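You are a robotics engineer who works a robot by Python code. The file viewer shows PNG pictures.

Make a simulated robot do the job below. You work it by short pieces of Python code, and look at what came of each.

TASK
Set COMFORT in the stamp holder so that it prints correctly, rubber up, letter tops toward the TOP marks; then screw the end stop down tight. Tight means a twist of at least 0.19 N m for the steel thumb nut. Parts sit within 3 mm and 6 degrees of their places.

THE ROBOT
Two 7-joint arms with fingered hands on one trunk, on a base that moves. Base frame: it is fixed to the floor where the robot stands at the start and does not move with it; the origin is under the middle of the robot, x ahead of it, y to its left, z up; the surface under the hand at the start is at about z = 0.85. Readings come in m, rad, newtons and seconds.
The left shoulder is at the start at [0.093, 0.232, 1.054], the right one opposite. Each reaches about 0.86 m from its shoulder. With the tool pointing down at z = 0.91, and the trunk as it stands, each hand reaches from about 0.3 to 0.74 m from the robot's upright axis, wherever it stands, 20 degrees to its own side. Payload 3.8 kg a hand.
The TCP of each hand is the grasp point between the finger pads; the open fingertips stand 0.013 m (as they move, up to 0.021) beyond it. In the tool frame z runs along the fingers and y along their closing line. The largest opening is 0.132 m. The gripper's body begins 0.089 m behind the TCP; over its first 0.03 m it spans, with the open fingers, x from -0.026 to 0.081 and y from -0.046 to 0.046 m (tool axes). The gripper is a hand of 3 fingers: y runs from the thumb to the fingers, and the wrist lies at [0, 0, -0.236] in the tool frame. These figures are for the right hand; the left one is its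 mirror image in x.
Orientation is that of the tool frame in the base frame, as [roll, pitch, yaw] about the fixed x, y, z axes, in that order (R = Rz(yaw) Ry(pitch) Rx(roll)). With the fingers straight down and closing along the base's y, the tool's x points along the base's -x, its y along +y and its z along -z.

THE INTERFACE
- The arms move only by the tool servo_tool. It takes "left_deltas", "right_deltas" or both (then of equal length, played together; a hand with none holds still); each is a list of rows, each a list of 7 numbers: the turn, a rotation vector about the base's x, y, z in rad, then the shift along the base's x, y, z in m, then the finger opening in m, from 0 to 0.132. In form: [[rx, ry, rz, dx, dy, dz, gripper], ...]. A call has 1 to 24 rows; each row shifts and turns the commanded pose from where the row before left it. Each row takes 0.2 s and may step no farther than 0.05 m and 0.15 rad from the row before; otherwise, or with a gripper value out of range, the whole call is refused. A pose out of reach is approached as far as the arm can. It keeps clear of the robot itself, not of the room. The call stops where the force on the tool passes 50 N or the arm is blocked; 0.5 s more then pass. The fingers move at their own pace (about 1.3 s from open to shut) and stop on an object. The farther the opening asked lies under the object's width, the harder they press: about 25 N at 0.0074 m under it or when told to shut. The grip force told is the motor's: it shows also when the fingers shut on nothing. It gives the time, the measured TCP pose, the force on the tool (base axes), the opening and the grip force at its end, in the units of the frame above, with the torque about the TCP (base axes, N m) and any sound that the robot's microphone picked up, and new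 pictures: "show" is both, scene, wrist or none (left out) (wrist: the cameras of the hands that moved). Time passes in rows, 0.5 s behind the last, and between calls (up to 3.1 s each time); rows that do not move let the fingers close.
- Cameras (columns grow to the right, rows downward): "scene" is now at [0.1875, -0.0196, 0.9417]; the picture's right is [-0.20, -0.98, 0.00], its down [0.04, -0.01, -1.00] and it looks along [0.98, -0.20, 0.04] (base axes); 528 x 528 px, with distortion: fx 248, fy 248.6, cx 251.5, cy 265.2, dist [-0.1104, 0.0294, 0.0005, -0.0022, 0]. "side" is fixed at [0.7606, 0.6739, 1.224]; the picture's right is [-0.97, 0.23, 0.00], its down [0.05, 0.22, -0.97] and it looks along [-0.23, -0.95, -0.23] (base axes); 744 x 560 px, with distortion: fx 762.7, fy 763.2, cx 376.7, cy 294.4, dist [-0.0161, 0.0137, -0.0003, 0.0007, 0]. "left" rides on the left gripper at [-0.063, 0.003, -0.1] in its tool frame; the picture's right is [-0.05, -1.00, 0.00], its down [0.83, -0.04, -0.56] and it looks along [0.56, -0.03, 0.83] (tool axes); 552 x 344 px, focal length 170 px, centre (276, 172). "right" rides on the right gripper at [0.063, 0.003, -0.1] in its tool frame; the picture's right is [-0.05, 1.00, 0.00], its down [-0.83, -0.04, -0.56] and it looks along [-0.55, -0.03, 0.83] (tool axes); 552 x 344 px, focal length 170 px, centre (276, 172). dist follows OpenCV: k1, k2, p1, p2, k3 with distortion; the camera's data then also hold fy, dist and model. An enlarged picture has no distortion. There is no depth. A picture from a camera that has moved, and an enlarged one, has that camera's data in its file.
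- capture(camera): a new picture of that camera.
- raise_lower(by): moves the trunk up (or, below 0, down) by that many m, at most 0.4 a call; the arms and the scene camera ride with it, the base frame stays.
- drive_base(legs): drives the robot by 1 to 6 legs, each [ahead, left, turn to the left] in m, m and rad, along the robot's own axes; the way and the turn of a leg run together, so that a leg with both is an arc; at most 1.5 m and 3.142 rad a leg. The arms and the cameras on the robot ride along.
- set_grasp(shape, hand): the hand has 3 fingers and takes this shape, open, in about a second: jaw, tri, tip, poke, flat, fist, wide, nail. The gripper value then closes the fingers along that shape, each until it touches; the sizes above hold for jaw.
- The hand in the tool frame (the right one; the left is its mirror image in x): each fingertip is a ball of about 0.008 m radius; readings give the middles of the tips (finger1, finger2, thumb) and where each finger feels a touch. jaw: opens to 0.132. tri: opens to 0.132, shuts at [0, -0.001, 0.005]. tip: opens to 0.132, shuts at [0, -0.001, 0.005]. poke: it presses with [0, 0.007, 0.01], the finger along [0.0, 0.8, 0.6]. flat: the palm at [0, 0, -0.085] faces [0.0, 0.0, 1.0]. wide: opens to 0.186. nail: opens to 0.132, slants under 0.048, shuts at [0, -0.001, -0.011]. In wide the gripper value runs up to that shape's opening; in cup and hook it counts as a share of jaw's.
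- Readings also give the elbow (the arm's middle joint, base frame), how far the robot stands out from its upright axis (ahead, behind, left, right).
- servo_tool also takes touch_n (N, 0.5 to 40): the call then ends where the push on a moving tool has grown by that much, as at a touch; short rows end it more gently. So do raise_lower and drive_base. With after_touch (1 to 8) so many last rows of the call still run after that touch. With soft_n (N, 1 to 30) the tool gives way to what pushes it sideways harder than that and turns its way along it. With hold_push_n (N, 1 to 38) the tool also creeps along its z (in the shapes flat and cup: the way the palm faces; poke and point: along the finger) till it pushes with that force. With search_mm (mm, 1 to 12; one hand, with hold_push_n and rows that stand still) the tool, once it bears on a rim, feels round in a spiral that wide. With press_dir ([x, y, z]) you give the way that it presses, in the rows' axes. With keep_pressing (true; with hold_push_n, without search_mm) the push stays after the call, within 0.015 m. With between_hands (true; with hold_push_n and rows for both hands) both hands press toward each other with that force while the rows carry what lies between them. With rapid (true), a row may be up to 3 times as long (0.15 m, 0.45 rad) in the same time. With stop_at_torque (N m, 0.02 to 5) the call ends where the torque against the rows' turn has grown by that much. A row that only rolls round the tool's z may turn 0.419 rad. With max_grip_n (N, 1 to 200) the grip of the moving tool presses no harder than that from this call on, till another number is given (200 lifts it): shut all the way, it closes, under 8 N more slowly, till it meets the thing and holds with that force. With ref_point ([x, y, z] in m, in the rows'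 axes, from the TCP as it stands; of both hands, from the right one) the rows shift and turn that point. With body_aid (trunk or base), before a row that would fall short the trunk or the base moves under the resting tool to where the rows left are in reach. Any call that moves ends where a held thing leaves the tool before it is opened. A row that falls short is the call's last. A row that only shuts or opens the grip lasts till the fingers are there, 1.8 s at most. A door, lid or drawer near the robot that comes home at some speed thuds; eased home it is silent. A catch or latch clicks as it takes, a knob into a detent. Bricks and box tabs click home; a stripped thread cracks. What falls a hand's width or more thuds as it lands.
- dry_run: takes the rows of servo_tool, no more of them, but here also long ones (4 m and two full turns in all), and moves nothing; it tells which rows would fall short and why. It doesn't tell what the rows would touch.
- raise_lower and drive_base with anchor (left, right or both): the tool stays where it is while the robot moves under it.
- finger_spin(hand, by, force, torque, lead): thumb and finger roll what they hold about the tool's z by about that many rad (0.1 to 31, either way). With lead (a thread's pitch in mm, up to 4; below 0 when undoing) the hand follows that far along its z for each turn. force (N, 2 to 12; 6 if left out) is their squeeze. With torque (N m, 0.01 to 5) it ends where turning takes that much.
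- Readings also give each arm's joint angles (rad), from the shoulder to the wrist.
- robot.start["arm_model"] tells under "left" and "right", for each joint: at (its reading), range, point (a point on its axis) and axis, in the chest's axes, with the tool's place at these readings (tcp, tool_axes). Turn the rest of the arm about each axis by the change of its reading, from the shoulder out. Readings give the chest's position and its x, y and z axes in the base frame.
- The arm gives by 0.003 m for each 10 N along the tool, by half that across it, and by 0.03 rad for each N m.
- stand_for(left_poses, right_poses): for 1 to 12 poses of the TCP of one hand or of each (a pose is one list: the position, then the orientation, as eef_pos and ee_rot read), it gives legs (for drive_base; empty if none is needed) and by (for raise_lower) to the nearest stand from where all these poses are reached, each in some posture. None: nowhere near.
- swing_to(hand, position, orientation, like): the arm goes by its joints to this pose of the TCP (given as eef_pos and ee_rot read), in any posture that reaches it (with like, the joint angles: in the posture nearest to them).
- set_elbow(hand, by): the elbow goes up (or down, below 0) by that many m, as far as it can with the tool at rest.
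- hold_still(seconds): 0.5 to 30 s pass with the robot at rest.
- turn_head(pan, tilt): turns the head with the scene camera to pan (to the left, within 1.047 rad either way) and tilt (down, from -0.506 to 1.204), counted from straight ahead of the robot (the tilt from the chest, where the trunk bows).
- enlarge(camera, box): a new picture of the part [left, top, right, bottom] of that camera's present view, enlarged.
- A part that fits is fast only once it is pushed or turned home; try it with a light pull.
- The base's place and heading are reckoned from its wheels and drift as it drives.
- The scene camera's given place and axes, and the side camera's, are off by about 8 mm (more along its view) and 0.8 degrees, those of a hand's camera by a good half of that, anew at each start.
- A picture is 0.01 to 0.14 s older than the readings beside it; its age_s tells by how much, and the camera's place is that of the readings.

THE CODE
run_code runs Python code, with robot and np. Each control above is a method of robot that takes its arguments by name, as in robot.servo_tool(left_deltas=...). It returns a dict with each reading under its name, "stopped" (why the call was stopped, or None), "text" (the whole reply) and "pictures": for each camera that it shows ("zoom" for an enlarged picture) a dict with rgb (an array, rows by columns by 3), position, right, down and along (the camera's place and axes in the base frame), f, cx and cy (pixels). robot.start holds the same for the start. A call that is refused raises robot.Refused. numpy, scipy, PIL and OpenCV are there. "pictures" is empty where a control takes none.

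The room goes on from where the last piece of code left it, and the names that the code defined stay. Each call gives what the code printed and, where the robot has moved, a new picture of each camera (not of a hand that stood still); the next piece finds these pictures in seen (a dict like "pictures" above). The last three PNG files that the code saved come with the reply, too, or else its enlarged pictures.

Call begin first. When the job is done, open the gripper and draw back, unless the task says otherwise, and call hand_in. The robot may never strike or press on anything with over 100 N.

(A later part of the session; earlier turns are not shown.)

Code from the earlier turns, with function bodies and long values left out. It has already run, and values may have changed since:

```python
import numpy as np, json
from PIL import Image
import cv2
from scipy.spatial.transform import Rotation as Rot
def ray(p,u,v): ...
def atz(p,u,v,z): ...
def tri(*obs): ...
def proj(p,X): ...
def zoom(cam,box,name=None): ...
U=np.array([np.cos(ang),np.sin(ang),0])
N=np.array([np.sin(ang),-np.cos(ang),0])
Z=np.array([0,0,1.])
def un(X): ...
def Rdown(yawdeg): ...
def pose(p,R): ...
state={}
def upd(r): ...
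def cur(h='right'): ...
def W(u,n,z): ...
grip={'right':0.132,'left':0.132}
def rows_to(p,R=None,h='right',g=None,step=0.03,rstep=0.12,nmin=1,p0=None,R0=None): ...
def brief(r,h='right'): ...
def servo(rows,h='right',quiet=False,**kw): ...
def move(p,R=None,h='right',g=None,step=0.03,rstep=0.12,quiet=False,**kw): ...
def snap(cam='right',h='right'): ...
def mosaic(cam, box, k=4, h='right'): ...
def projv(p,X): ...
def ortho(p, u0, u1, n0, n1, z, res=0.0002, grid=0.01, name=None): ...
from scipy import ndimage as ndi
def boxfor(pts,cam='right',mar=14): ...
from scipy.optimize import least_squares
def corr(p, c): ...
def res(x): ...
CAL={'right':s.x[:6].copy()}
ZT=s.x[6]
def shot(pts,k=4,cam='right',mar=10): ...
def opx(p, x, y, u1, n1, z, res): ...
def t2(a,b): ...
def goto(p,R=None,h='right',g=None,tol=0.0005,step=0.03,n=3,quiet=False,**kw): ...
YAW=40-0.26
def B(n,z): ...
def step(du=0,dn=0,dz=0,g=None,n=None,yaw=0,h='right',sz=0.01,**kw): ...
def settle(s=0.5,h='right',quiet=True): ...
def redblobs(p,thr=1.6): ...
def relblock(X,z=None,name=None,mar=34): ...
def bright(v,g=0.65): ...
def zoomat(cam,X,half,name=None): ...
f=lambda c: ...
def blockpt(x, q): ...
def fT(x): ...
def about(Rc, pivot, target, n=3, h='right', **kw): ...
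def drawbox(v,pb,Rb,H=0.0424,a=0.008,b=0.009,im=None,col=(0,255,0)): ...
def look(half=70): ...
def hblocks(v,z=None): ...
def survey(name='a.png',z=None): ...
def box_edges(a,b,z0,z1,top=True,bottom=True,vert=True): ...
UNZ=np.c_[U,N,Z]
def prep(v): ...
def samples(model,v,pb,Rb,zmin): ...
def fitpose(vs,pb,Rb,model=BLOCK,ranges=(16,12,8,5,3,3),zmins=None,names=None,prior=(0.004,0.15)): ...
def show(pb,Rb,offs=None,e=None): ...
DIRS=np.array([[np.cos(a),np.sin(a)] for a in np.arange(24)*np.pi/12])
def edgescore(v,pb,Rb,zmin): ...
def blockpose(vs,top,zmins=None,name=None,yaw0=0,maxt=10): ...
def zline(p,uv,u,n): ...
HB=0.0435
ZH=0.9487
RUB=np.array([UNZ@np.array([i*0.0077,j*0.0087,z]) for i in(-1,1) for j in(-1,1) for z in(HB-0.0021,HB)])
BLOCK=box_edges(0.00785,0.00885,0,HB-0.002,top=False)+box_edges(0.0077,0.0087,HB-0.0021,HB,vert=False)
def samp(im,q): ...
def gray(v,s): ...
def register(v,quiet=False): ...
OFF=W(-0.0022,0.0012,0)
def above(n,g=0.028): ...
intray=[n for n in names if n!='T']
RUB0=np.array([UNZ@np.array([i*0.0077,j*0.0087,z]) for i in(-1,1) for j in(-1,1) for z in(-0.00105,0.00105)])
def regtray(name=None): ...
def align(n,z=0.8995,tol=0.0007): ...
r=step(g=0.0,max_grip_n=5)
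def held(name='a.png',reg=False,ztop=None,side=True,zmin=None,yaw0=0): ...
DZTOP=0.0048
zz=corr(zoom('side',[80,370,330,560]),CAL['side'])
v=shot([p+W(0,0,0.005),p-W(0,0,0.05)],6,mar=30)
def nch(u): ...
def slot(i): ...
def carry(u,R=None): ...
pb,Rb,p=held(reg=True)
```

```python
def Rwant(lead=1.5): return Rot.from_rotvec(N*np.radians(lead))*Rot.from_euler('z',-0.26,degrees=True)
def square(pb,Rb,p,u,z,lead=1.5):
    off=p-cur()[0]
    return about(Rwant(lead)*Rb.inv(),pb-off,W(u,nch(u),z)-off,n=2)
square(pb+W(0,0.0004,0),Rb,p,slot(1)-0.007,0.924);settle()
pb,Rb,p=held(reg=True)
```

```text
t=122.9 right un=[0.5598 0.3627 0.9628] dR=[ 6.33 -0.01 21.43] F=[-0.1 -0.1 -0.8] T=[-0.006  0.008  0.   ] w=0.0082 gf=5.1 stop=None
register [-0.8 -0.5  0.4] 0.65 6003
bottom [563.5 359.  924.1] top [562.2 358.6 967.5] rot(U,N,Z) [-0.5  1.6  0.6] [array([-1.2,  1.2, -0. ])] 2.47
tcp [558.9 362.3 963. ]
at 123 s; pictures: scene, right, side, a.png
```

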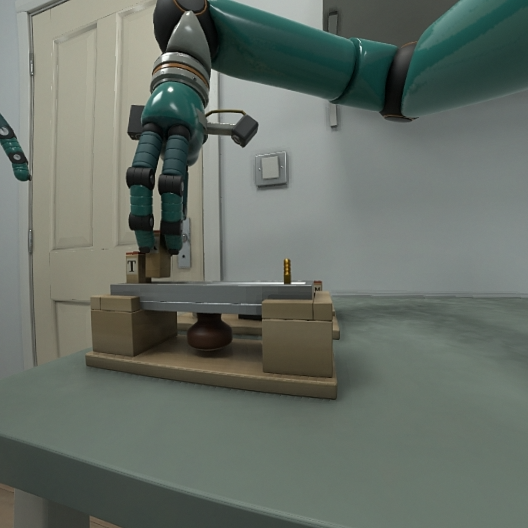

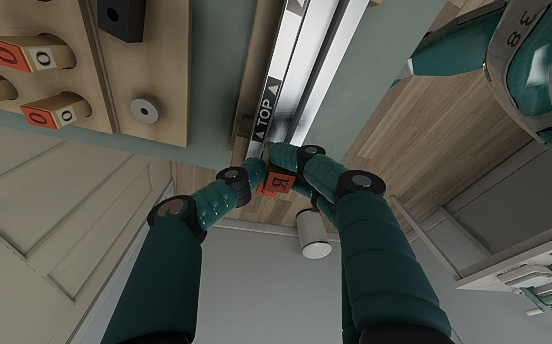

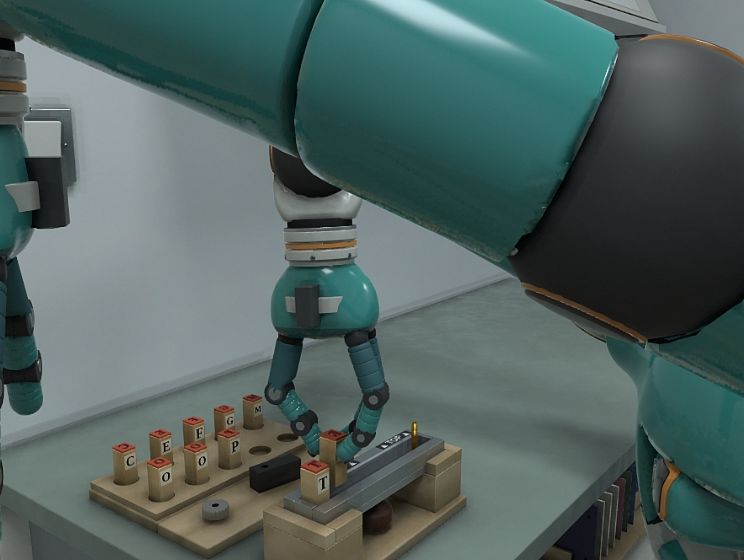

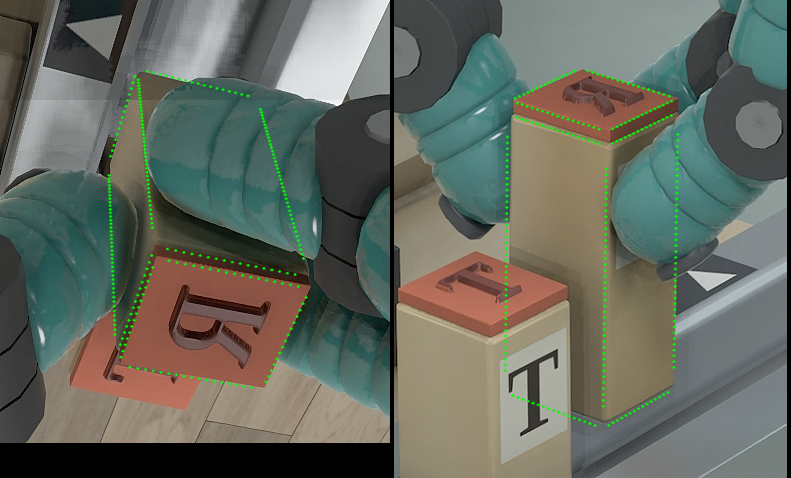

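```python
r=step(0,-0.0002,-0.016,sz=0.004,touch_n=2.5);settle()
def gapview(u):
    p,R=cur()
    v=shot([p+W(0.03,0,0.005),p-W(0,0,0.04)],6,mar=26)
    sz=corr(zoomat('side',W(u,0.359,0.935),62),CAL['side'])
    sc=zoomat('scene',W(u,0.359,0.93),44)
    ims=[bright(v),sz['rgb'][60:504,150:600],bright(sc,0.8)[40:484]]
    H=max(i.shape[0] for i in ims);Image.fromarray(np.hstack([np.pad(i,((0,H-i.shape[0]),(0,4),(0,0))) for i in ims])).save('a.png')
    return v,sz,sc
v,sz,sc=gapview(slot(1))
```

```text
t=124.7 right un=[0.5602 0.3629 0.9449] dR=[ 6.36  0.04 21.43] F=[-0.4 -0.2  0.5] T=[-0.006  0.008  0.01 ] w=0.0082 gf=4.4 stop=None
at 125 s; pictures: scene, right, side, a.png
```

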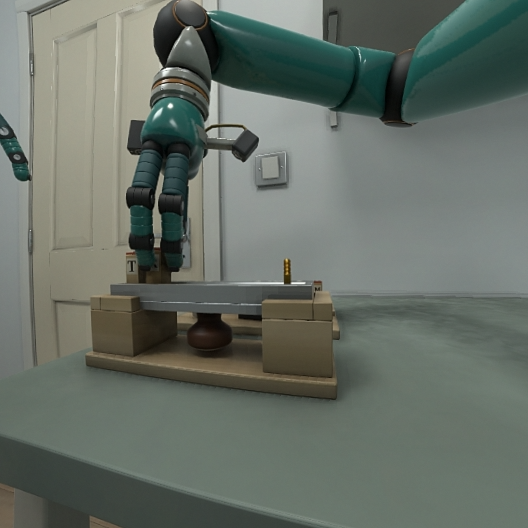

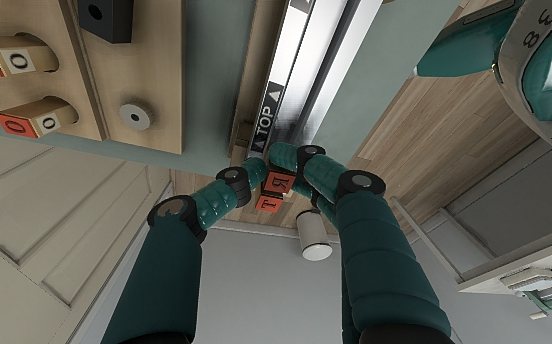

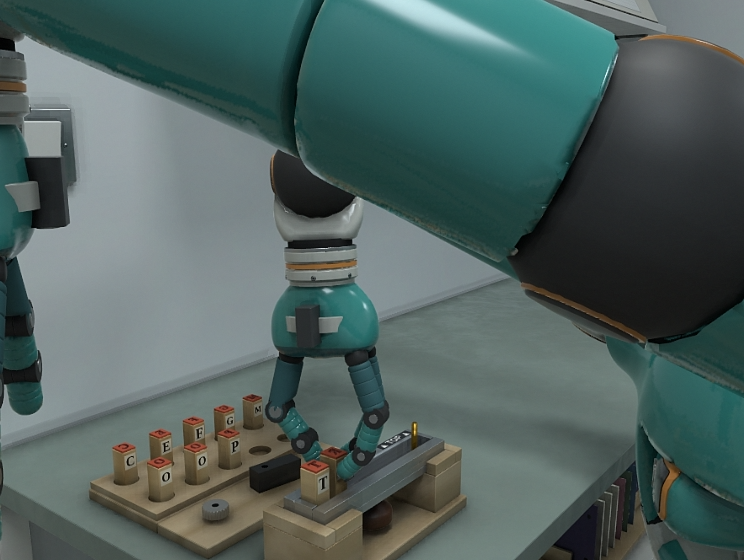

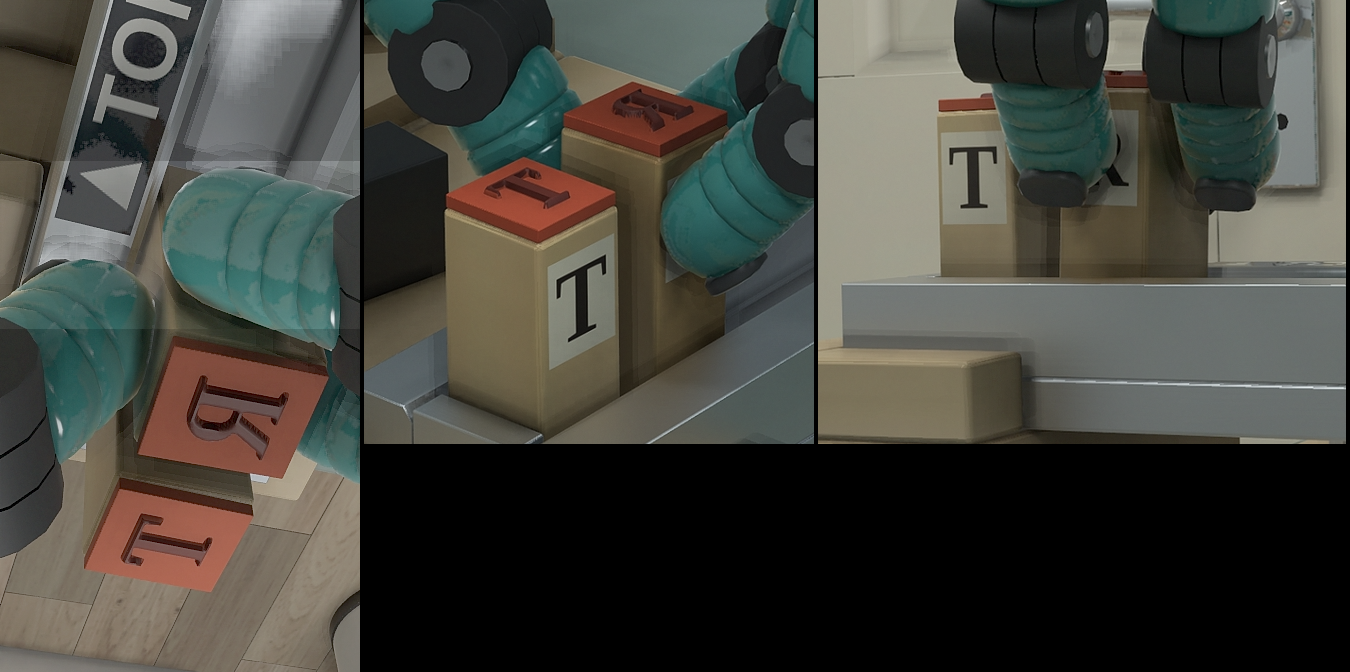

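```python
def gapfit(i,v,sz,guess):
    Pn=W(slot(i-1),nch(slot(i-1)),ZH);row=np.vstack([W(slot(j),nch(slot(j)),ZH)+RUB0 for j in range(i)])
    data=[]
    for w in(v,sz):
        bs=redblobs(w);inside=lambda q:max(bs,key=lambda b:cv2.pointPolygonTest(b[3].astype(np.float32),tuple(map(float,q)),True))
        bh=inside(proj(w,guess));bn=inside(proj(w,Pn))
        use=(projv(w,Pn+RUB0)@DIRS.T).max(0)>=(projv(w,row)@DIRS.T).max(0)-0.01
        if bh is bn: print('blobs merged')
        data.append((w,(bh[3]@DIRS.T).max(0),(bn[3]@DIRS.T).max(0),use))
    def f(x):
        out=[]
        for k,(w,hh,hn,use) in enumerate(data):
            o=x[5+3*k:8+3*k];m=x[11+k]
            out.append((projv(w,Pn+x[:3]+o+Rot.from_rotvec(Z*x[3]).apply(RUB0))@DIRS.T).max(0)-hh-m)
            out.append(((projv(w,Pn+o+Rot.from_rotvec(Z*x[4]).apply(RUB0))@DIRS.T).max(0)-hn-m)[use])
        e=np.concatenate(out);return np.r_[np.sign(e)*np.sqrt(2*np.log1p(e*e/2)),x[5:11]/0.001,x[11:13]/1.0,x[3:5]/0.05]
    s=least_squares(f,np.r_[guess-Pn,np.zeros(10)],x_scale=[1e-4]*3+[3e-3]*2+[1e-4]*6+[.2]*2)
    d=un(s.x[:3]);print('top gap %.1f dn %.1f dz %.1f yaw %.1f nb yaw %.1f'%(-d[0]*1000-16,d[1]*1000,d[2]*1000,*np.degrees(s.x[3:5])),'offs',(un(s.x[5:8])*1000).round(1),(un(s.x[8:11])*1000).round(1),'rms',round(np.sqrt(np.mean(s.fun**2)),2))
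    return -d[0]-0.016,d[1],d[2]
gapfit(1,v,sz,W(slot(1)-0.008,0.359,ZH+0.002))
```

```text
top gap 8.7 dn 0.2 dz 2.8 yaw 1.1 nb yaw -3.0 offs [1.1 0.8 0.3] [-0.2 -0.  -0.6] rms 0.9
at 125 s; pictures: none, as the robot has not moved
```

```python
step(0,0,-0.001,quiet=True)
r=step(0.0083,0,0,sz=0.002,touch_n=2.5);settle()
v,sz,sc=gapview(slot(1))
```

```text
t=127.1 right un=[0.5673 0.3642 0.9448] dR=[ 6.36  0.04 21.43] F=[-0.9 -0.2 -0.1] T=[0. 0. 0.] w=0.0079 gf=4.4 stop=None
at 128 s; pictures: scene, right, side, a.png
```

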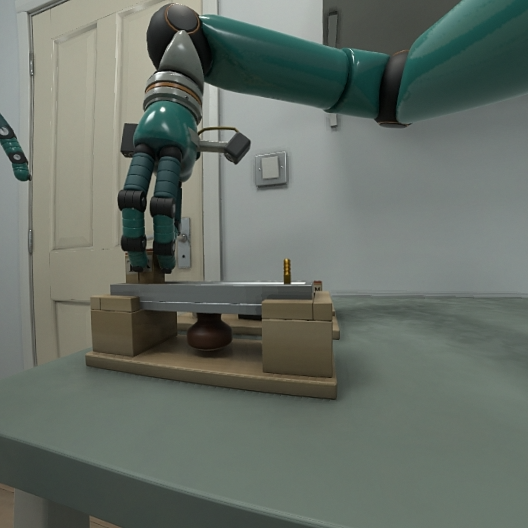

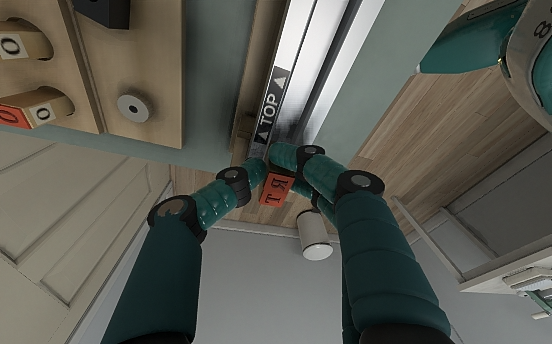

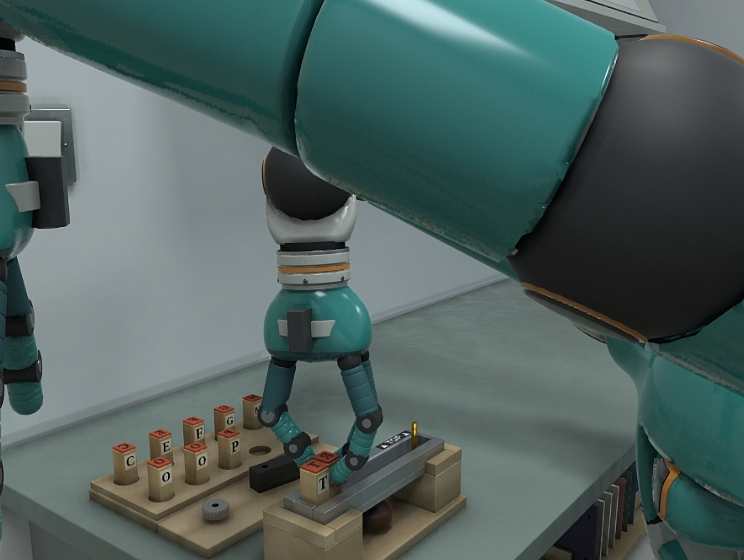

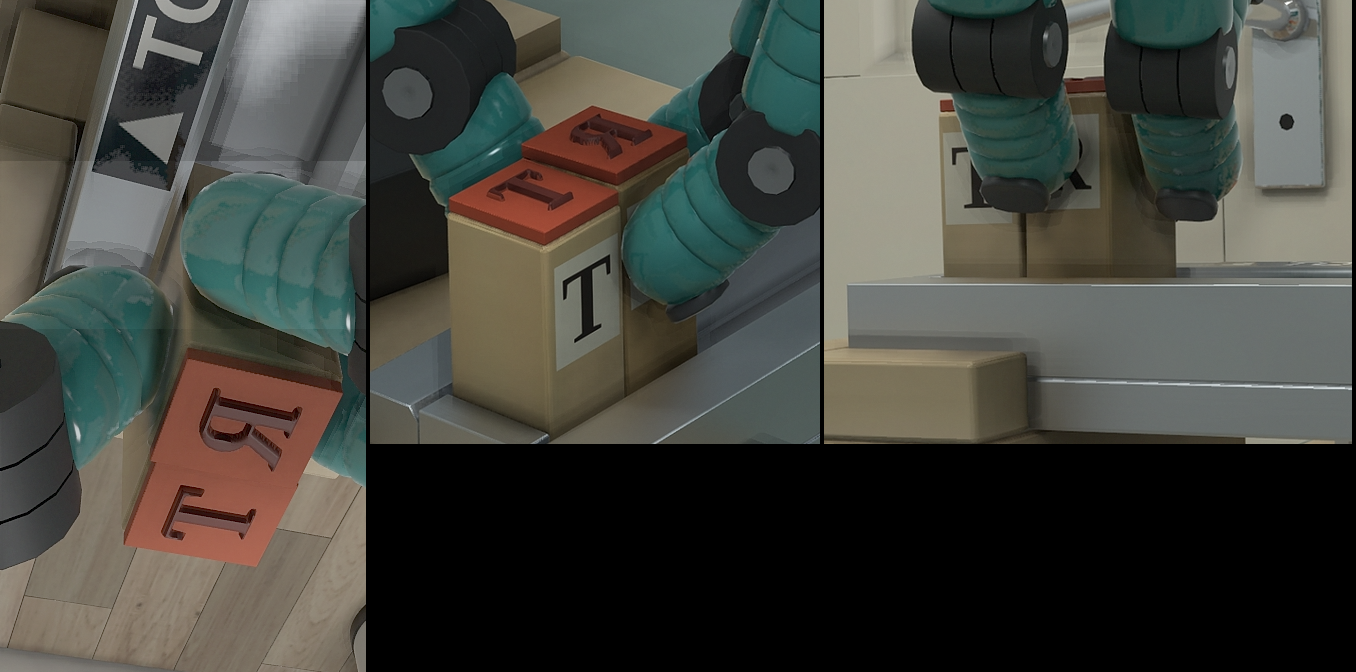

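```python
def release(dz,i):
    step(0.0002,0,-dz,sz=0.001,touch_n=2,quiet=True)
    step(g=0.018,n=1,quiet=True);step(g=0.028,n=1,quiet=True)
    r=step(0,0,0.03,sz=0.008,touch_n=3,quiet=True)
    if r['stopped']: print(r['stopped']);return
    move(W(slot(i)+0.02,0.359,0.995),Rdown(YAW),quiet=True);settle()
    v=register(shot([W(u,n,z_) for u in(0.42,0.60) for n in(0.345,0.383) for z_ in(0.92,0.95)],6,mar=6))
    im=ortho(v,slot(i)-0.025,0.605,0.343,0.375,ZH+0.001,0.00012,grid=0.005)
    for j in range(i+1):
        x=int(round((0.605-(slot(j)-0.0077))/0.00012));cv2.line(im,(x,25),(x,60),(0,255,0),1);cv2.line(im,(x,205),(x,260),(0,255,0),1)
    sz=zoomat('side',W((slot(i)+0.586)/2,0.359,0.93),62+4*i)
    Wd=max(im.shape[1],744);Image.fromarray(np.vstack([np.pad(a,((0,2),(0,Wd-a.shape[1]),(0,0))) for a in(im,sz['rgb'][40:520])])).save('a.png')
    return v
v=release(0.0016,1)
```

```text
register [-1.4 -0.5  0.2] 0.97 5087
at 134 s; pictures: scene, right, side, a.png
```

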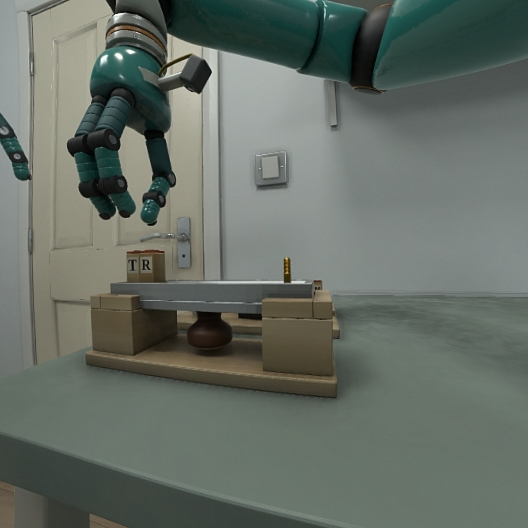

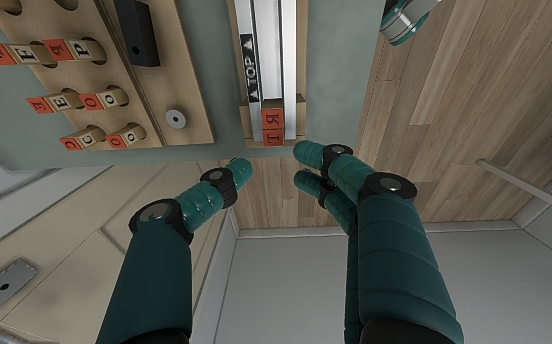

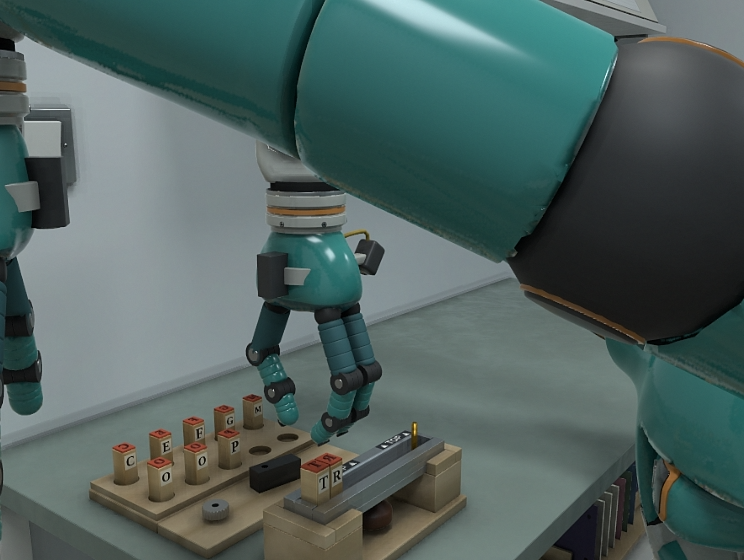

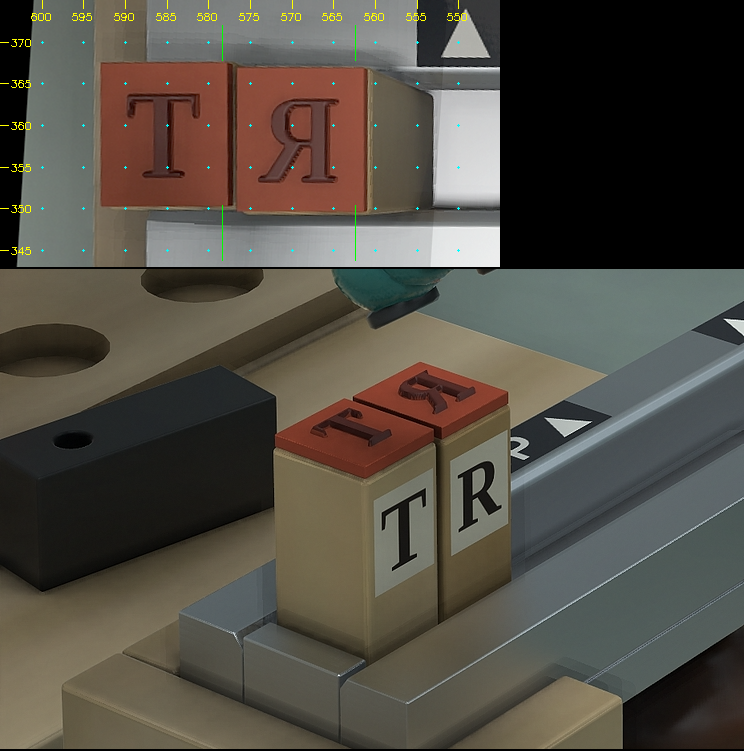

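```python
Rtool=Rot.from_rotvec(np.radians([6.33,-0.01,21.43]))*Rdown(40)
RG=Rot.from_euler('z',-0.26,degrees=True)*Rot.from_rotvec(W(*np.radians([-0.3,2.0,0.6]))).inv()*Rtool
OFF=W(-0.0041,0.0035,0);print(np.degrees(un(Rot.from_matrix((RG*Rdown(40).inv()).as_matrix()).as_rotvec())))
def approach(n,g=0.028):
    p,R=cur()
    if p[2]<0.985: step(0,0,0.99-p[2],sz=0.02,quiet=True)
    move(B(n,0.99)+OFF,RG,g=g,quiet=True)
    move(B(n,0.924)+OFF,RG,quiet=True,step=0.02);settle()
    pt=regtray();e=B(n,0.8995)+OFF-pt
    servo([[0,0,0,e[0],e[1],0,g]],quiet=True)
    r=step(0,0,e[2],sz=0.005,touch_n=3,quiet=True)
    if r['stopped']: print(r['stopped']);return False
    settle();align(n,tol=0.0009);return True
def grab(n):
    r=step(g=0.0,max_grip_n=5);print(r['right_fingertips'],r.get('right_touch'))
    intray.remove(n);return r
def held(name='a.png',reg=False,side=True,zmin=None,yaw0=0):
    p,R=cur()
    v=shot([p+W(0,0,0.005),p-W(0,0,0.05)],6,mar=30);vs=[v]
    if side: vs.append(corr(zoomat('side',p-W(0,0,0.015),62),CAL['side']))
    o=blockpose(vs,p-OFF+W(0,-0.0008,DZTOP),zmins=[None,zmin][:len(vs)],name=name,yaw0=yaw0);show(*o);print('tcp',(un(p)*1000).round(1))
    return o[0],o[1],p,o[2]
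if approach('O2'):
    grab('O2');pb,Rb,p,offs=held(side=False)
```

```text
[ 5.4825  2.194  20.4699]
true tcp [547.1 551.1 925.5] offset [-0.6 -0.7  0.5] ['E', 'F', 'O1', 'O2', 'P'] 0.84 1.68
true tcp [550.  550.3 897.6] offset [-0.8  0.7 -0.3] ['O1', 'O2', 'P'] 0.99 1.43
true tcp [552.7 551.1 900.2] offset [0.5 0.6 0.1] ['E', 'O1', 'O2', 'P'] 0.97 1.72
true tcp [547.3 547.8 900.3] offset [-0.4  0.3  0.2] ['O1', 'O2', 'P'] 0.94 1.42
t=144.3 right un=[0.5504 0.5493 0.8982] dR=[ 5.75  2.29 20.14] F=[ 0.2  0.6 -0.2] T=[ 0.018 -0.037  0.01 ] w=0.0106 gf=4.9 stop=None
[[0.0123, 0.0065, 0.0044], [-0.0125, 0.0164, 0.0051], [0.0, -0.0162, 0.0041]] [None, [-0.0092, 0.0095, 0.0048], [-0.0028, -0.0078, 0.0061]]
bottom [556.6 546.5 860.2] top [556.6 546.9 903.7] rot(U,N,Z) [ 0.5  0.  -1.2] [] 0.72
tcp [550.4 549.3 898.2]
at 144 s; pictures: scene, right, side, a.png
```

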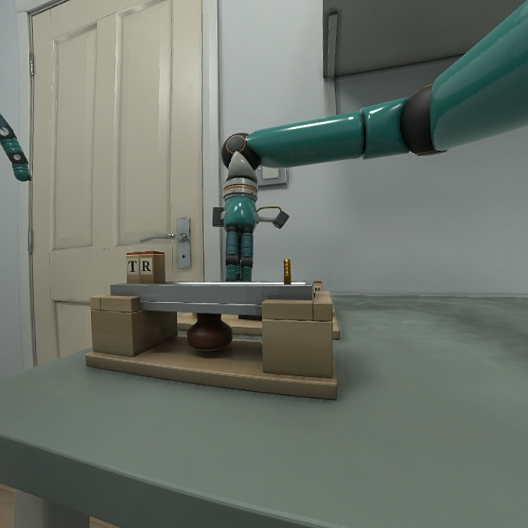

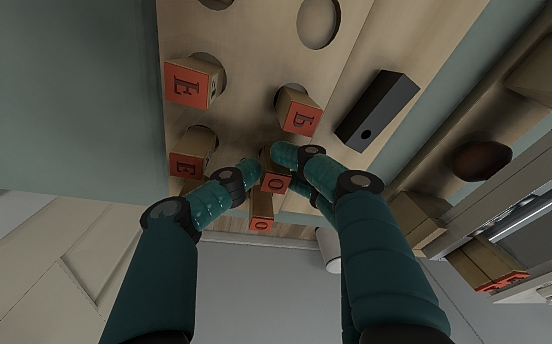

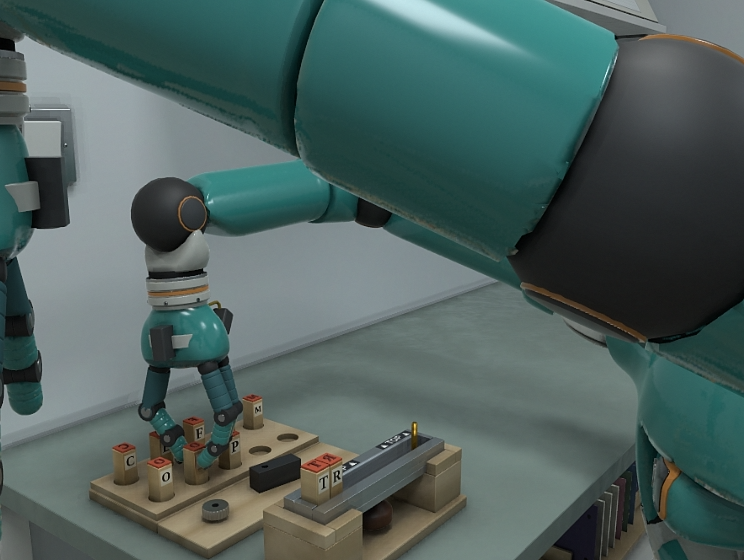

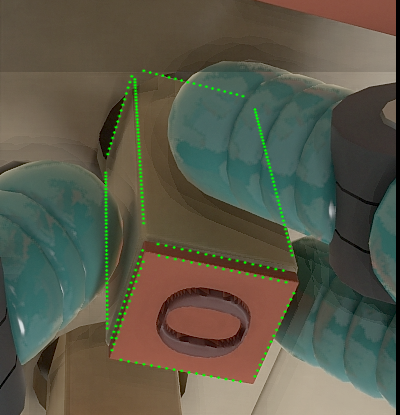

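```python
def carry(i):
    u=slot(i)-0.016
    r=step(0,0,0.018,sz=0.005,quiet=True,touch_n=4)
    if r['stopped']: print(r['stopped']);return
    step(0,0,0.074,sz=0.02,quiet=True)
    Rl=Rot.from_rotvec(N*np.radians(2.5))*RG
    move(W(u-0.004,nch(u)+0.004,0.995),Rl,step=0.025,quiet=True)
    r=move(W(u+0.001,nch(u)+0.004,0.966),Rl,quiet=True,step=0.015);print(r['right_fingertips'],r.get('right_touch'));settle(1.0)
    return held()
pb,Rb,p,offs=carry(2)
```

```text
[[0.0122, 0.004, 0.0027], [-0.0126, 0.0149, 0.0061], [-0.0005, -0.0144, 0.0038]] [None, [-0.0094, 0.0092, 0.0051], [-0.0027, -0.0082, 0.0049]]
Traceback (most recent call last):
  File "code40", line 11, in <module>
    pb,Rb,p,offs=carry(2)
                 ~~~~~^^^
  File "code40", line 10, in carry
    return held()
  File "code39", line 22, in held
    o=blockpose(vs,p-OFF+W(0,-0.0008,DZTOP),zmins=[None,zmin][:len(vs)],name=name,yaw0=yaw0);show(*o);print('tcp',(un(p)*1000).round(1))
  File "code27", line 20, in blockpose
    prep(v);q=proj(v,top);b=min(redblobs(v),key=lambda b:np.hypot(b[0]-q[0],b[1]-q[1]));hulls.append((b[3]@DIRS.T).max(0)+0.3)
                            ~~~^^^^^^^^^^^^^^^^^^^^^^^^^^^^^^^^^^^^^^^^^^^^^^^^^^^^^^^^
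ValueError: min() iterable argument is empty
at 151 s; pictures: scene, right, side, 474_zoom.png, 475_zoom.png, 477_zoom.png
```

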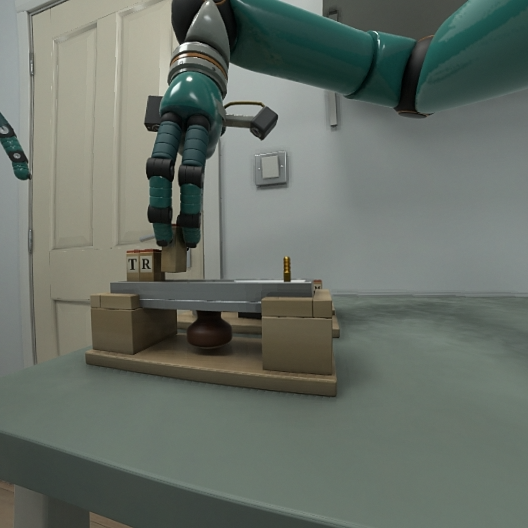

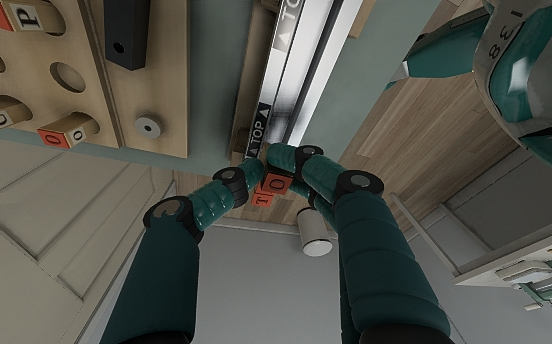

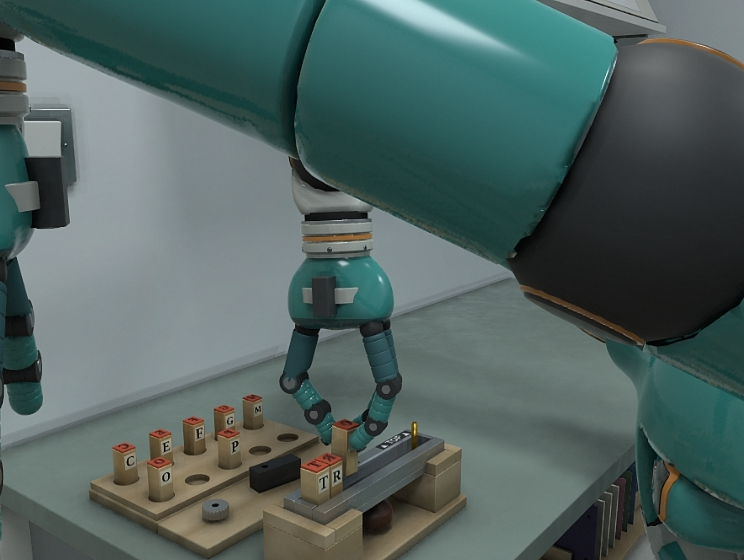

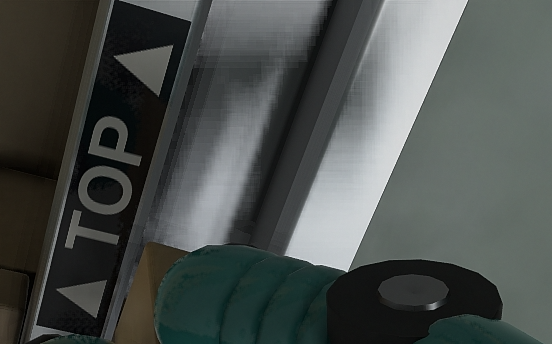

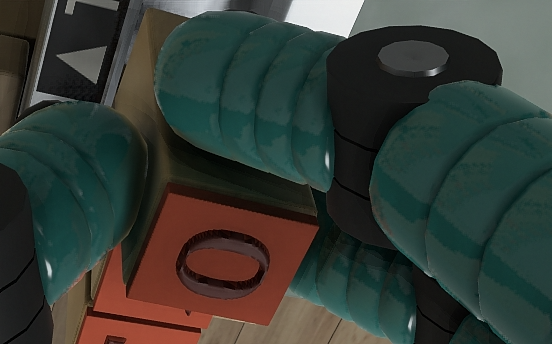

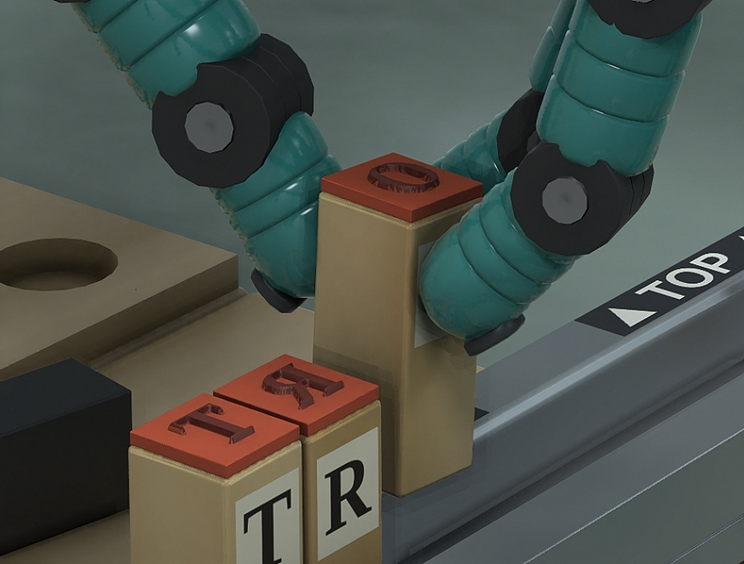

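```python
def redmask(p,thr=1.6):
    im=cv2.GaussianBlur(p['rgb'],(0,0),0.8).astype(float);r_,g_,b_=im[...,0],im[...,1],im[...,2]
    m=(r_>thr*g_+2)&(r_>thr*b_+2)&(r_>18)
    return ndi.binary_opening(ndi.binary_fill_holes(ndi.binary_closing(m,iterations=2)),iterations=3)
def blobat(v,X):
    lab,n=ndi.label(redmask(v));q=proj(v,X);ys,xs=np.nonzero(lab);j=np.argmin(np.hypot(xs-q[0],ys-q[1]));k=lab[ys[j],xs[j]]
    ys,xs=np.nonzero(lab==k);return cv2.convexHull(np.c_[xs,ys].astype(np.int32))[:,0,:],len(xs),k
def blockpose(vs,top,zmins=None,name=None,yaw0=0,maxt=7):
    zmins=zmins or [None]*len(vs);hulls=[];uses=[]
    for v in vs:
        prep(v);h,ar,_=blobat(v,top);hulls.append((h@DIRS.T).max(0)+0.3)
        merged=ar>1.08*cv2.contourArea(cv2.convexHull(projv(v,top+RUB0).astype(np.float32)))
        d=proj(v,top+0.005*U)-proj(v,top);d/=np.linalg.norm(d)
        uses.append(DIRS@d<-0.3 if merged else np.ones(len(DIRS),bool))
    def mk(x,tilt):
        Rb=Rot.from_rotvec(W(*tilt,0))*Rot.from_rotvec(Z*x[3]);return x[:3]-Rb.apply(Z*HB),Rb
    def fh(x,tilt):
        pb,Rb=mk(x,tilt);o=np.vstack([np.zeros(3),x[4:].reshape(-1,3)])
        e=np.concatenate([((projv(v,pb+o[k]+Rb.apply(RUB))@DIRS.T).max(0)-hulls[k]-0.8)[uses[k]] for k,v in enumerate(vs)])
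        return np.r_[np.sign(e)*np.sqrt(4*np.log1p(e*e/4)),x[4:]/0.001,(x[:2]-top[:2])/0.005,(x[2]-top[2])/0.0004]
    x=np.r_[top,np.radians(yaw0),np.zeros(3*len(vs)-3)];tilt=np.zeros(2)
    xs=np.r_[[1e-4]*3,3e-3,[1e-4]*(3*len(vs)-3)]
    for span,stp in((maxt,0.67),(2,0.5),(0.75,0.25)):
        x=least_squares(fh,x,args=(tilt,),x_scale=xs).x
        o=np.vstack([np.zeros(3),x[4:].reshape(-1,3)]);best=None
        for a in np.arange(-span,span+1e-6,stp):
            for b in np.arange(-span,span+1e-6,stp):
                t=tilt+np.radians([a,b]);pb,Rb=mk(x,t)
                sc=sum(edgescore(v,pb+o[k],Rb,zmins[k]) for k,v in enumerate(vs))
                if best is None or sc>best[0]: best=(sc,t)
        tilt=best[1]
    s=least_squares(fh,x,args=(tilt,),x_scale=xs);x=s.x
    pb,Rb=mk(x,tilt);offs=np.vstack([np.zeros(3),x[4:].reshape(-1,3)])
    if name:
        ims=[]
        for k,v in enumerate(vs):
            im=bright(v);Q,T=samples(BLOCK,v,pb,Rb,zmins[k]);qq=projv(v,pb+offs[k]+Rb.apply(Q))
            for q in qq: cv2.circle(im,tuple(np.round(q*16).astype(int)),12,(0,255,0),-1,cv2.LINE_AA,4)
            x0,y0=np.maximum(qq.min(0)-[110,70],0).astype(int);x1,y1=(qq.max(0)+[110,90]).astype(int);ims.append(im[y0:y1,x0:x1])
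        H=max(i.shape[0] for i in ims);Image.fromarray(np.hstack([np.pad(i,((0,H-i.shape[0]),(0,4),(0,0))) for i in ims])).save(name)
    return pb,Rb,offs,round(float(np.sqrt(np.mean(s.fun**2))),2)
HB=0.043
RUB=np.array([UNZ@np.array([i*0.0077,j*0.0087,z]) for i in(-1,1) for j in(-1,1) for z in(HB-0.0021,HB)])
WC=np.array([UNZ@np.array([i*0.0078,j*0.0088,z]) for z in(0,HB-0.003) for i,j in((-1,-1),(1,-1),(1,1),(-1,1))])
BLOCK=box_edges(0.00785,0.00885,0,HB-0.002,top=False)+box_edges(0.0077,0.0087,HB-0.0021,HB,vert=False)
DZTOP=0.0058
pb,Rb,p,offs=held()
```

```text
bottom [549.3 359.9 928. ] top [547.5 358.3 970.9] rot(U,N,Z) [-2.   2.5 -4.6] [array([-2.5,  0.4,  0.7])] 1.62
tcp [540.8 364.4 964.5]
at 151 s; pictures: a.png
```

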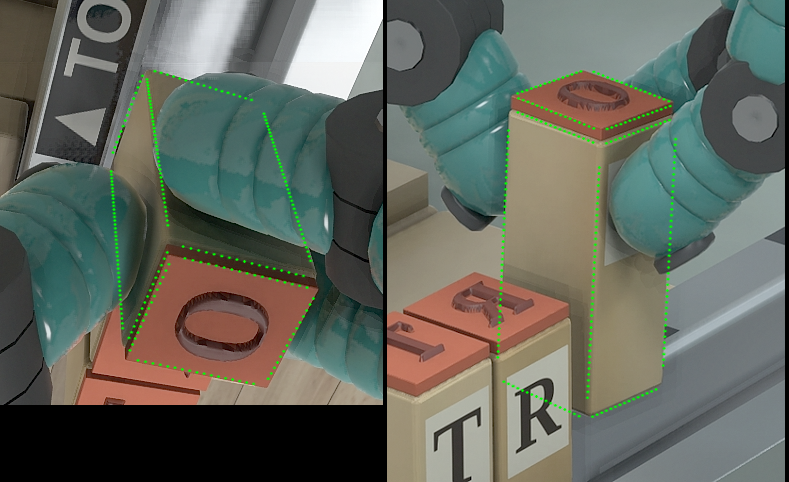

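```python
def square2(pb,Rb,offs,i,z=0.9245,lead=2.5):
    pt=pb+0.5*offs[1];u=slot(i)-0.008
    about(Rwant(lead)*Rb.inv(),pb,W(u,nch(u),z)-0.5*offs[1],n=2,quiet=True);settle()
    return held()
pb,Rb,p,offs=square2(pb,Rb,offs,2)
```

```text
bottom [545.  358.3 925.3] top [543.6 358.7 968.2] rot(U,N,Z) [0.5 1.9 0.8] [array([-1.4,  1.5,  0. ])] 1.58
tcp [537.9 363.6 962.1]
at 152 s; pictures: scene, right, side, a.png
```

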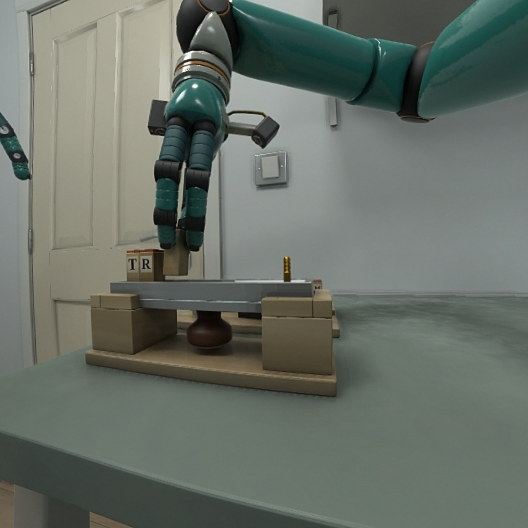

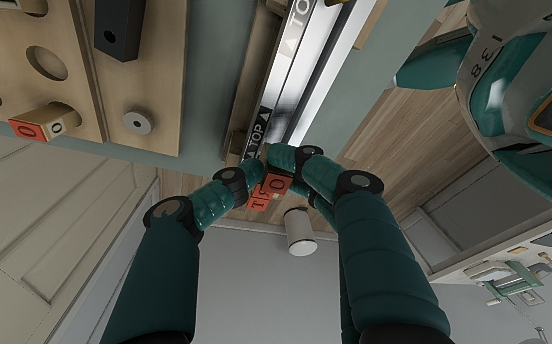

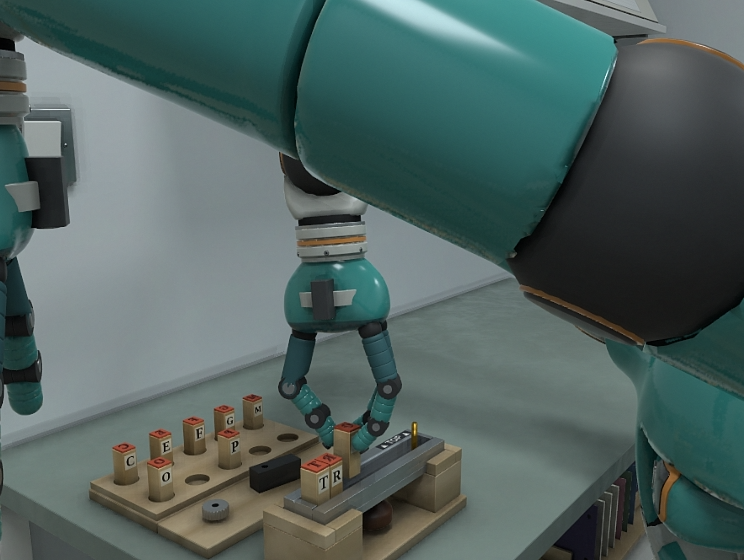

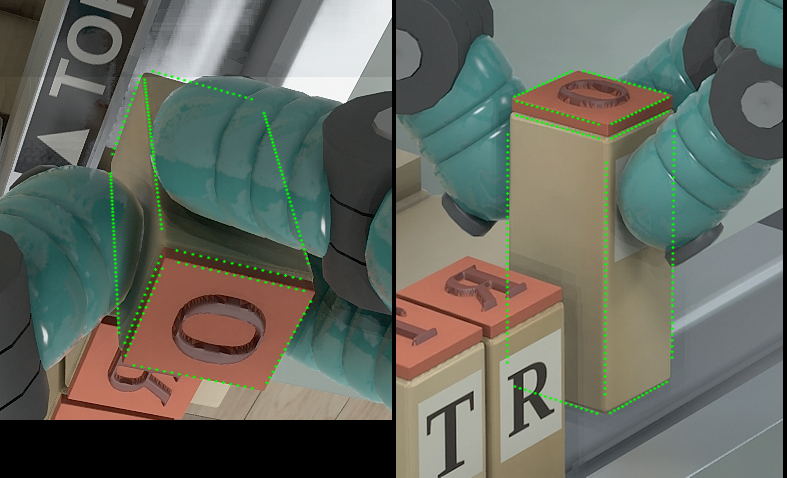

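```python
def gapfit(i,v,sz,guess):
    Pn=W(slot(i-1)-0.001,nch(slot(i-1)),ZH);row=np.vstack([W(slot(j)-0.001,nch(slot(j)),ZH)+RUB0 for j in range(i)])
    data=[]
    for w in(v,sz):
        bh,_,k1=blobat(w,guess);bn,_,k2=blobat(w,Pn)
        use=(projv(w,Pn+RUB0)@DIRS.T).max(0)>=(projv(w,row)@DIRS.T).max(0)-0.01
        if k1==k2: print('blobs merged');return None
        data.append((w,(bh@DIRS.T).max(0),(bn@DIRS.T).max(0),use))
    def f(x):
        out=[]
        for k,(w,hh,hn,use) in enumerate(data):
            o=x[5+3*k:8+3*k];m=x[11+k]
            out.append((projv(w,Pn+x[:3]+o+Rot.from_rotvec(Z*x[3]).apply(RUB0))@DIRS.T).max(0)-hh-m)
            out.append(((projv(w,Pn+o+Rot.from_rotvec(Z*x[4]).apply(RUB0))@DIRS.T).max(0)-hn-m)[use])
        e=np.concatenate(out);return np.r_[np.sign(e)*np.sqrt(2*np.log1p(e*e/2)),x[5:11]/0.001,x[11:13]/1.0,x[3:5]/0.05]
    s=least_squares(f,np.r_[guess-Pn,np.zeros(10)],x_scale=[1e-4]*3+[3e-3]*2+[1e-4]*6+[.2]*2)
    d=un(s.x[:3]);print('top gap %.1f dn %.1f dz %.1f yaw %.1f nb yaw %.1f'%(-d[0]*1000-16,d[1]*1000,d[2]*1000,*np.degrees(s.x[3:5])),'offs',(un(s.x[5:8])*1000).round(1),(un(s.x[8:11])*1000).round(1),'rms',round(np.sqrt(np.mean(s.fun**2)),2))
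    return -d[0]-0.016,d[1],d[2]
def gapview(u):
    p,R=cur()
    v=shot([p+W(0.03,0,0.005),p-W(0,0,0.025)],6,mar=26)
    sz=corr(zoomat('side',W(u,0.359,0.935),62),CAL['side'])
    sc=zoomat('scene',W(u,0.359,0.93),44)
    ims=[bright(v)[-444:],sz['rgb'][60:504,150:600],bright(sc,0.8)[40:484,60:470]]
    H=max(i.shape[0] for i in ims);Image.fromarray(np.hstack([np.pad(i,((0,H-i.shape[0]),(0,4),(0,0))) for i in ims])).save('a.png')
    return v,sz,sc
def lower(i,pb,Rb,offs):
    top=pb+Rb.apply(Z*HB);dz=0.9085-pb[2]
    r=step(0,nch(slot(i))-un(pb+0.5*offs[1])[1],dz,sz=0.004,touch_n=2.5)
    if r['stopped']: gapview(slot(i));return None
    step(0.002,0,0,quiet=True);settle()
    v,sz,sc=gapview(slot(i));return gapfit(i,v,sz,top+W(0.002,0,dz))
def slide(i,g,left=0.0002):
    gap,dn,dz=g
    r=step(gap-left,-0.5*dn,min(0,0.0018-dz),sz=0.0015,touch_n=2.5);settle()
    return gapview(slot(i))
g=lower(2,pb,Rb,offs)
if g and 0.003<g[0]<0.014 and 0<g[2]<0.006: slide(2,g)
```

```text
t=153.5 right un=[0.5392 0.3644 0.9468] dR=[ 8.59  0.89 24.54] F=[ 0.4 -0.8  1.1] T=[0.008 0.006 0.02 ] w=0.0095 gf=4.8 stop=None
top gap 7.8 dn 2.9 dz 1.9 yaw 0.1 nb yaw -0.7 offs [ 0.6 -1.3  0.5] [-0.2 -0.  -0.7] rms 1.16
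t=156.2 right un=[0.5488 0.3618 0.9449] dR=[ 8.42  0.88 24.58] F=[-0.7  0.8  0.8] T=[-0.05  -0.003 -0.06 ] w=0.0099 gf=4.9 stop=None
at 157 s; pictures: scene, right, side, a.png
```

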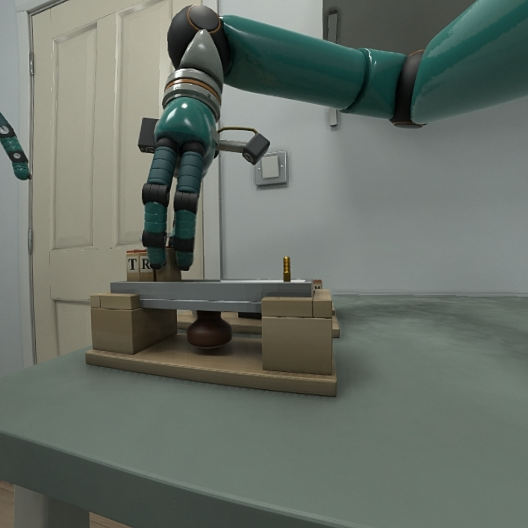

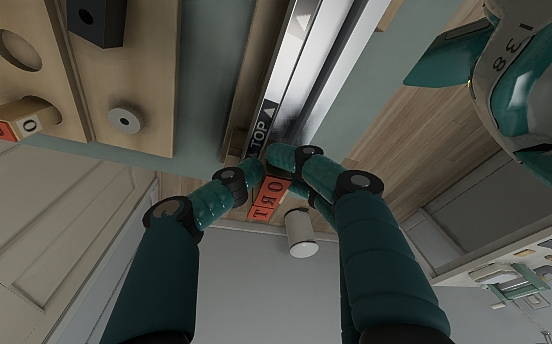

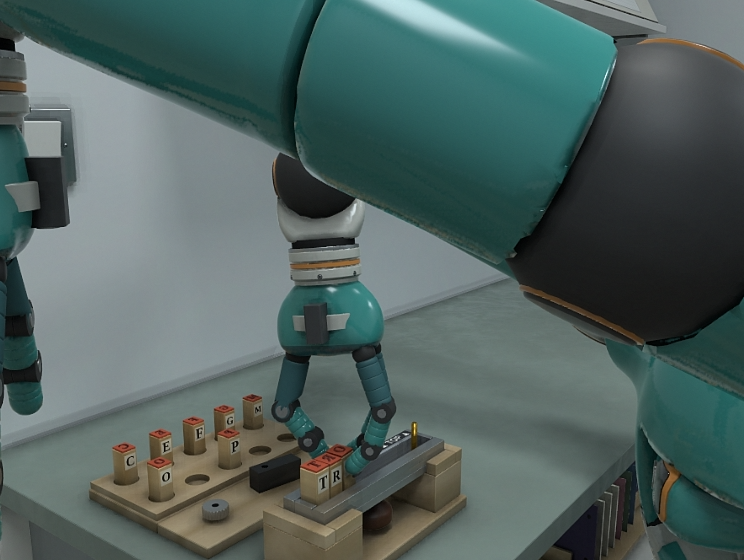

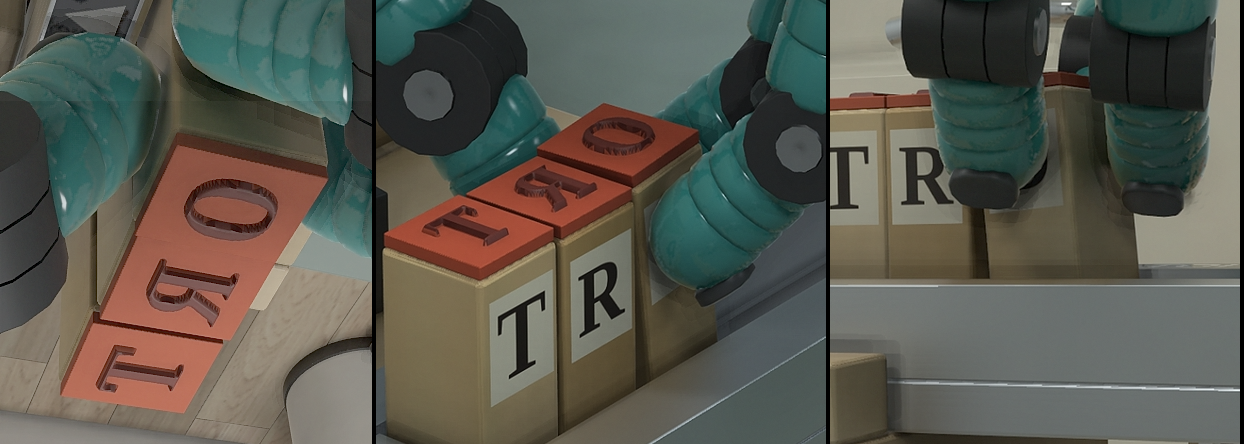

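```python
p,R=cur()
v=shot([p+W(0,0,0.005),p-W(0,0,0.05)],6,mar=30);Image.fromarray(bright(v)).save('b.png')
sz=corr(zoomat('side',p-W(0,0,0.005),62),CAL['side'])
o=blockpose([v,sz],p-OFF+W(0.002,-0.002,DZTOP),zmins=[None,0.927],name='a.png',maxt=9);show(*o)
print(state['right_fingertips'],state.get('right_touch'))
```

```text
bottom [550.7 356.6 908.2] top [555.7 358.8 950.8] rot(U,N,Z) [ 3.  -6.7  1.7] [array([-0.3, -0.1,  0.6])] 0.74
[[0.0122, 0.004, 0.0027], [-0.0122, 0.0147, 0.0048], [-0.0001, -0.0155, 0.0036]] [None, [-0.0093, 0.0089, 0.0038], [-0.0036, -0.0079, 0.0045]]
at 157 s; pictures: b.png, a.png
```

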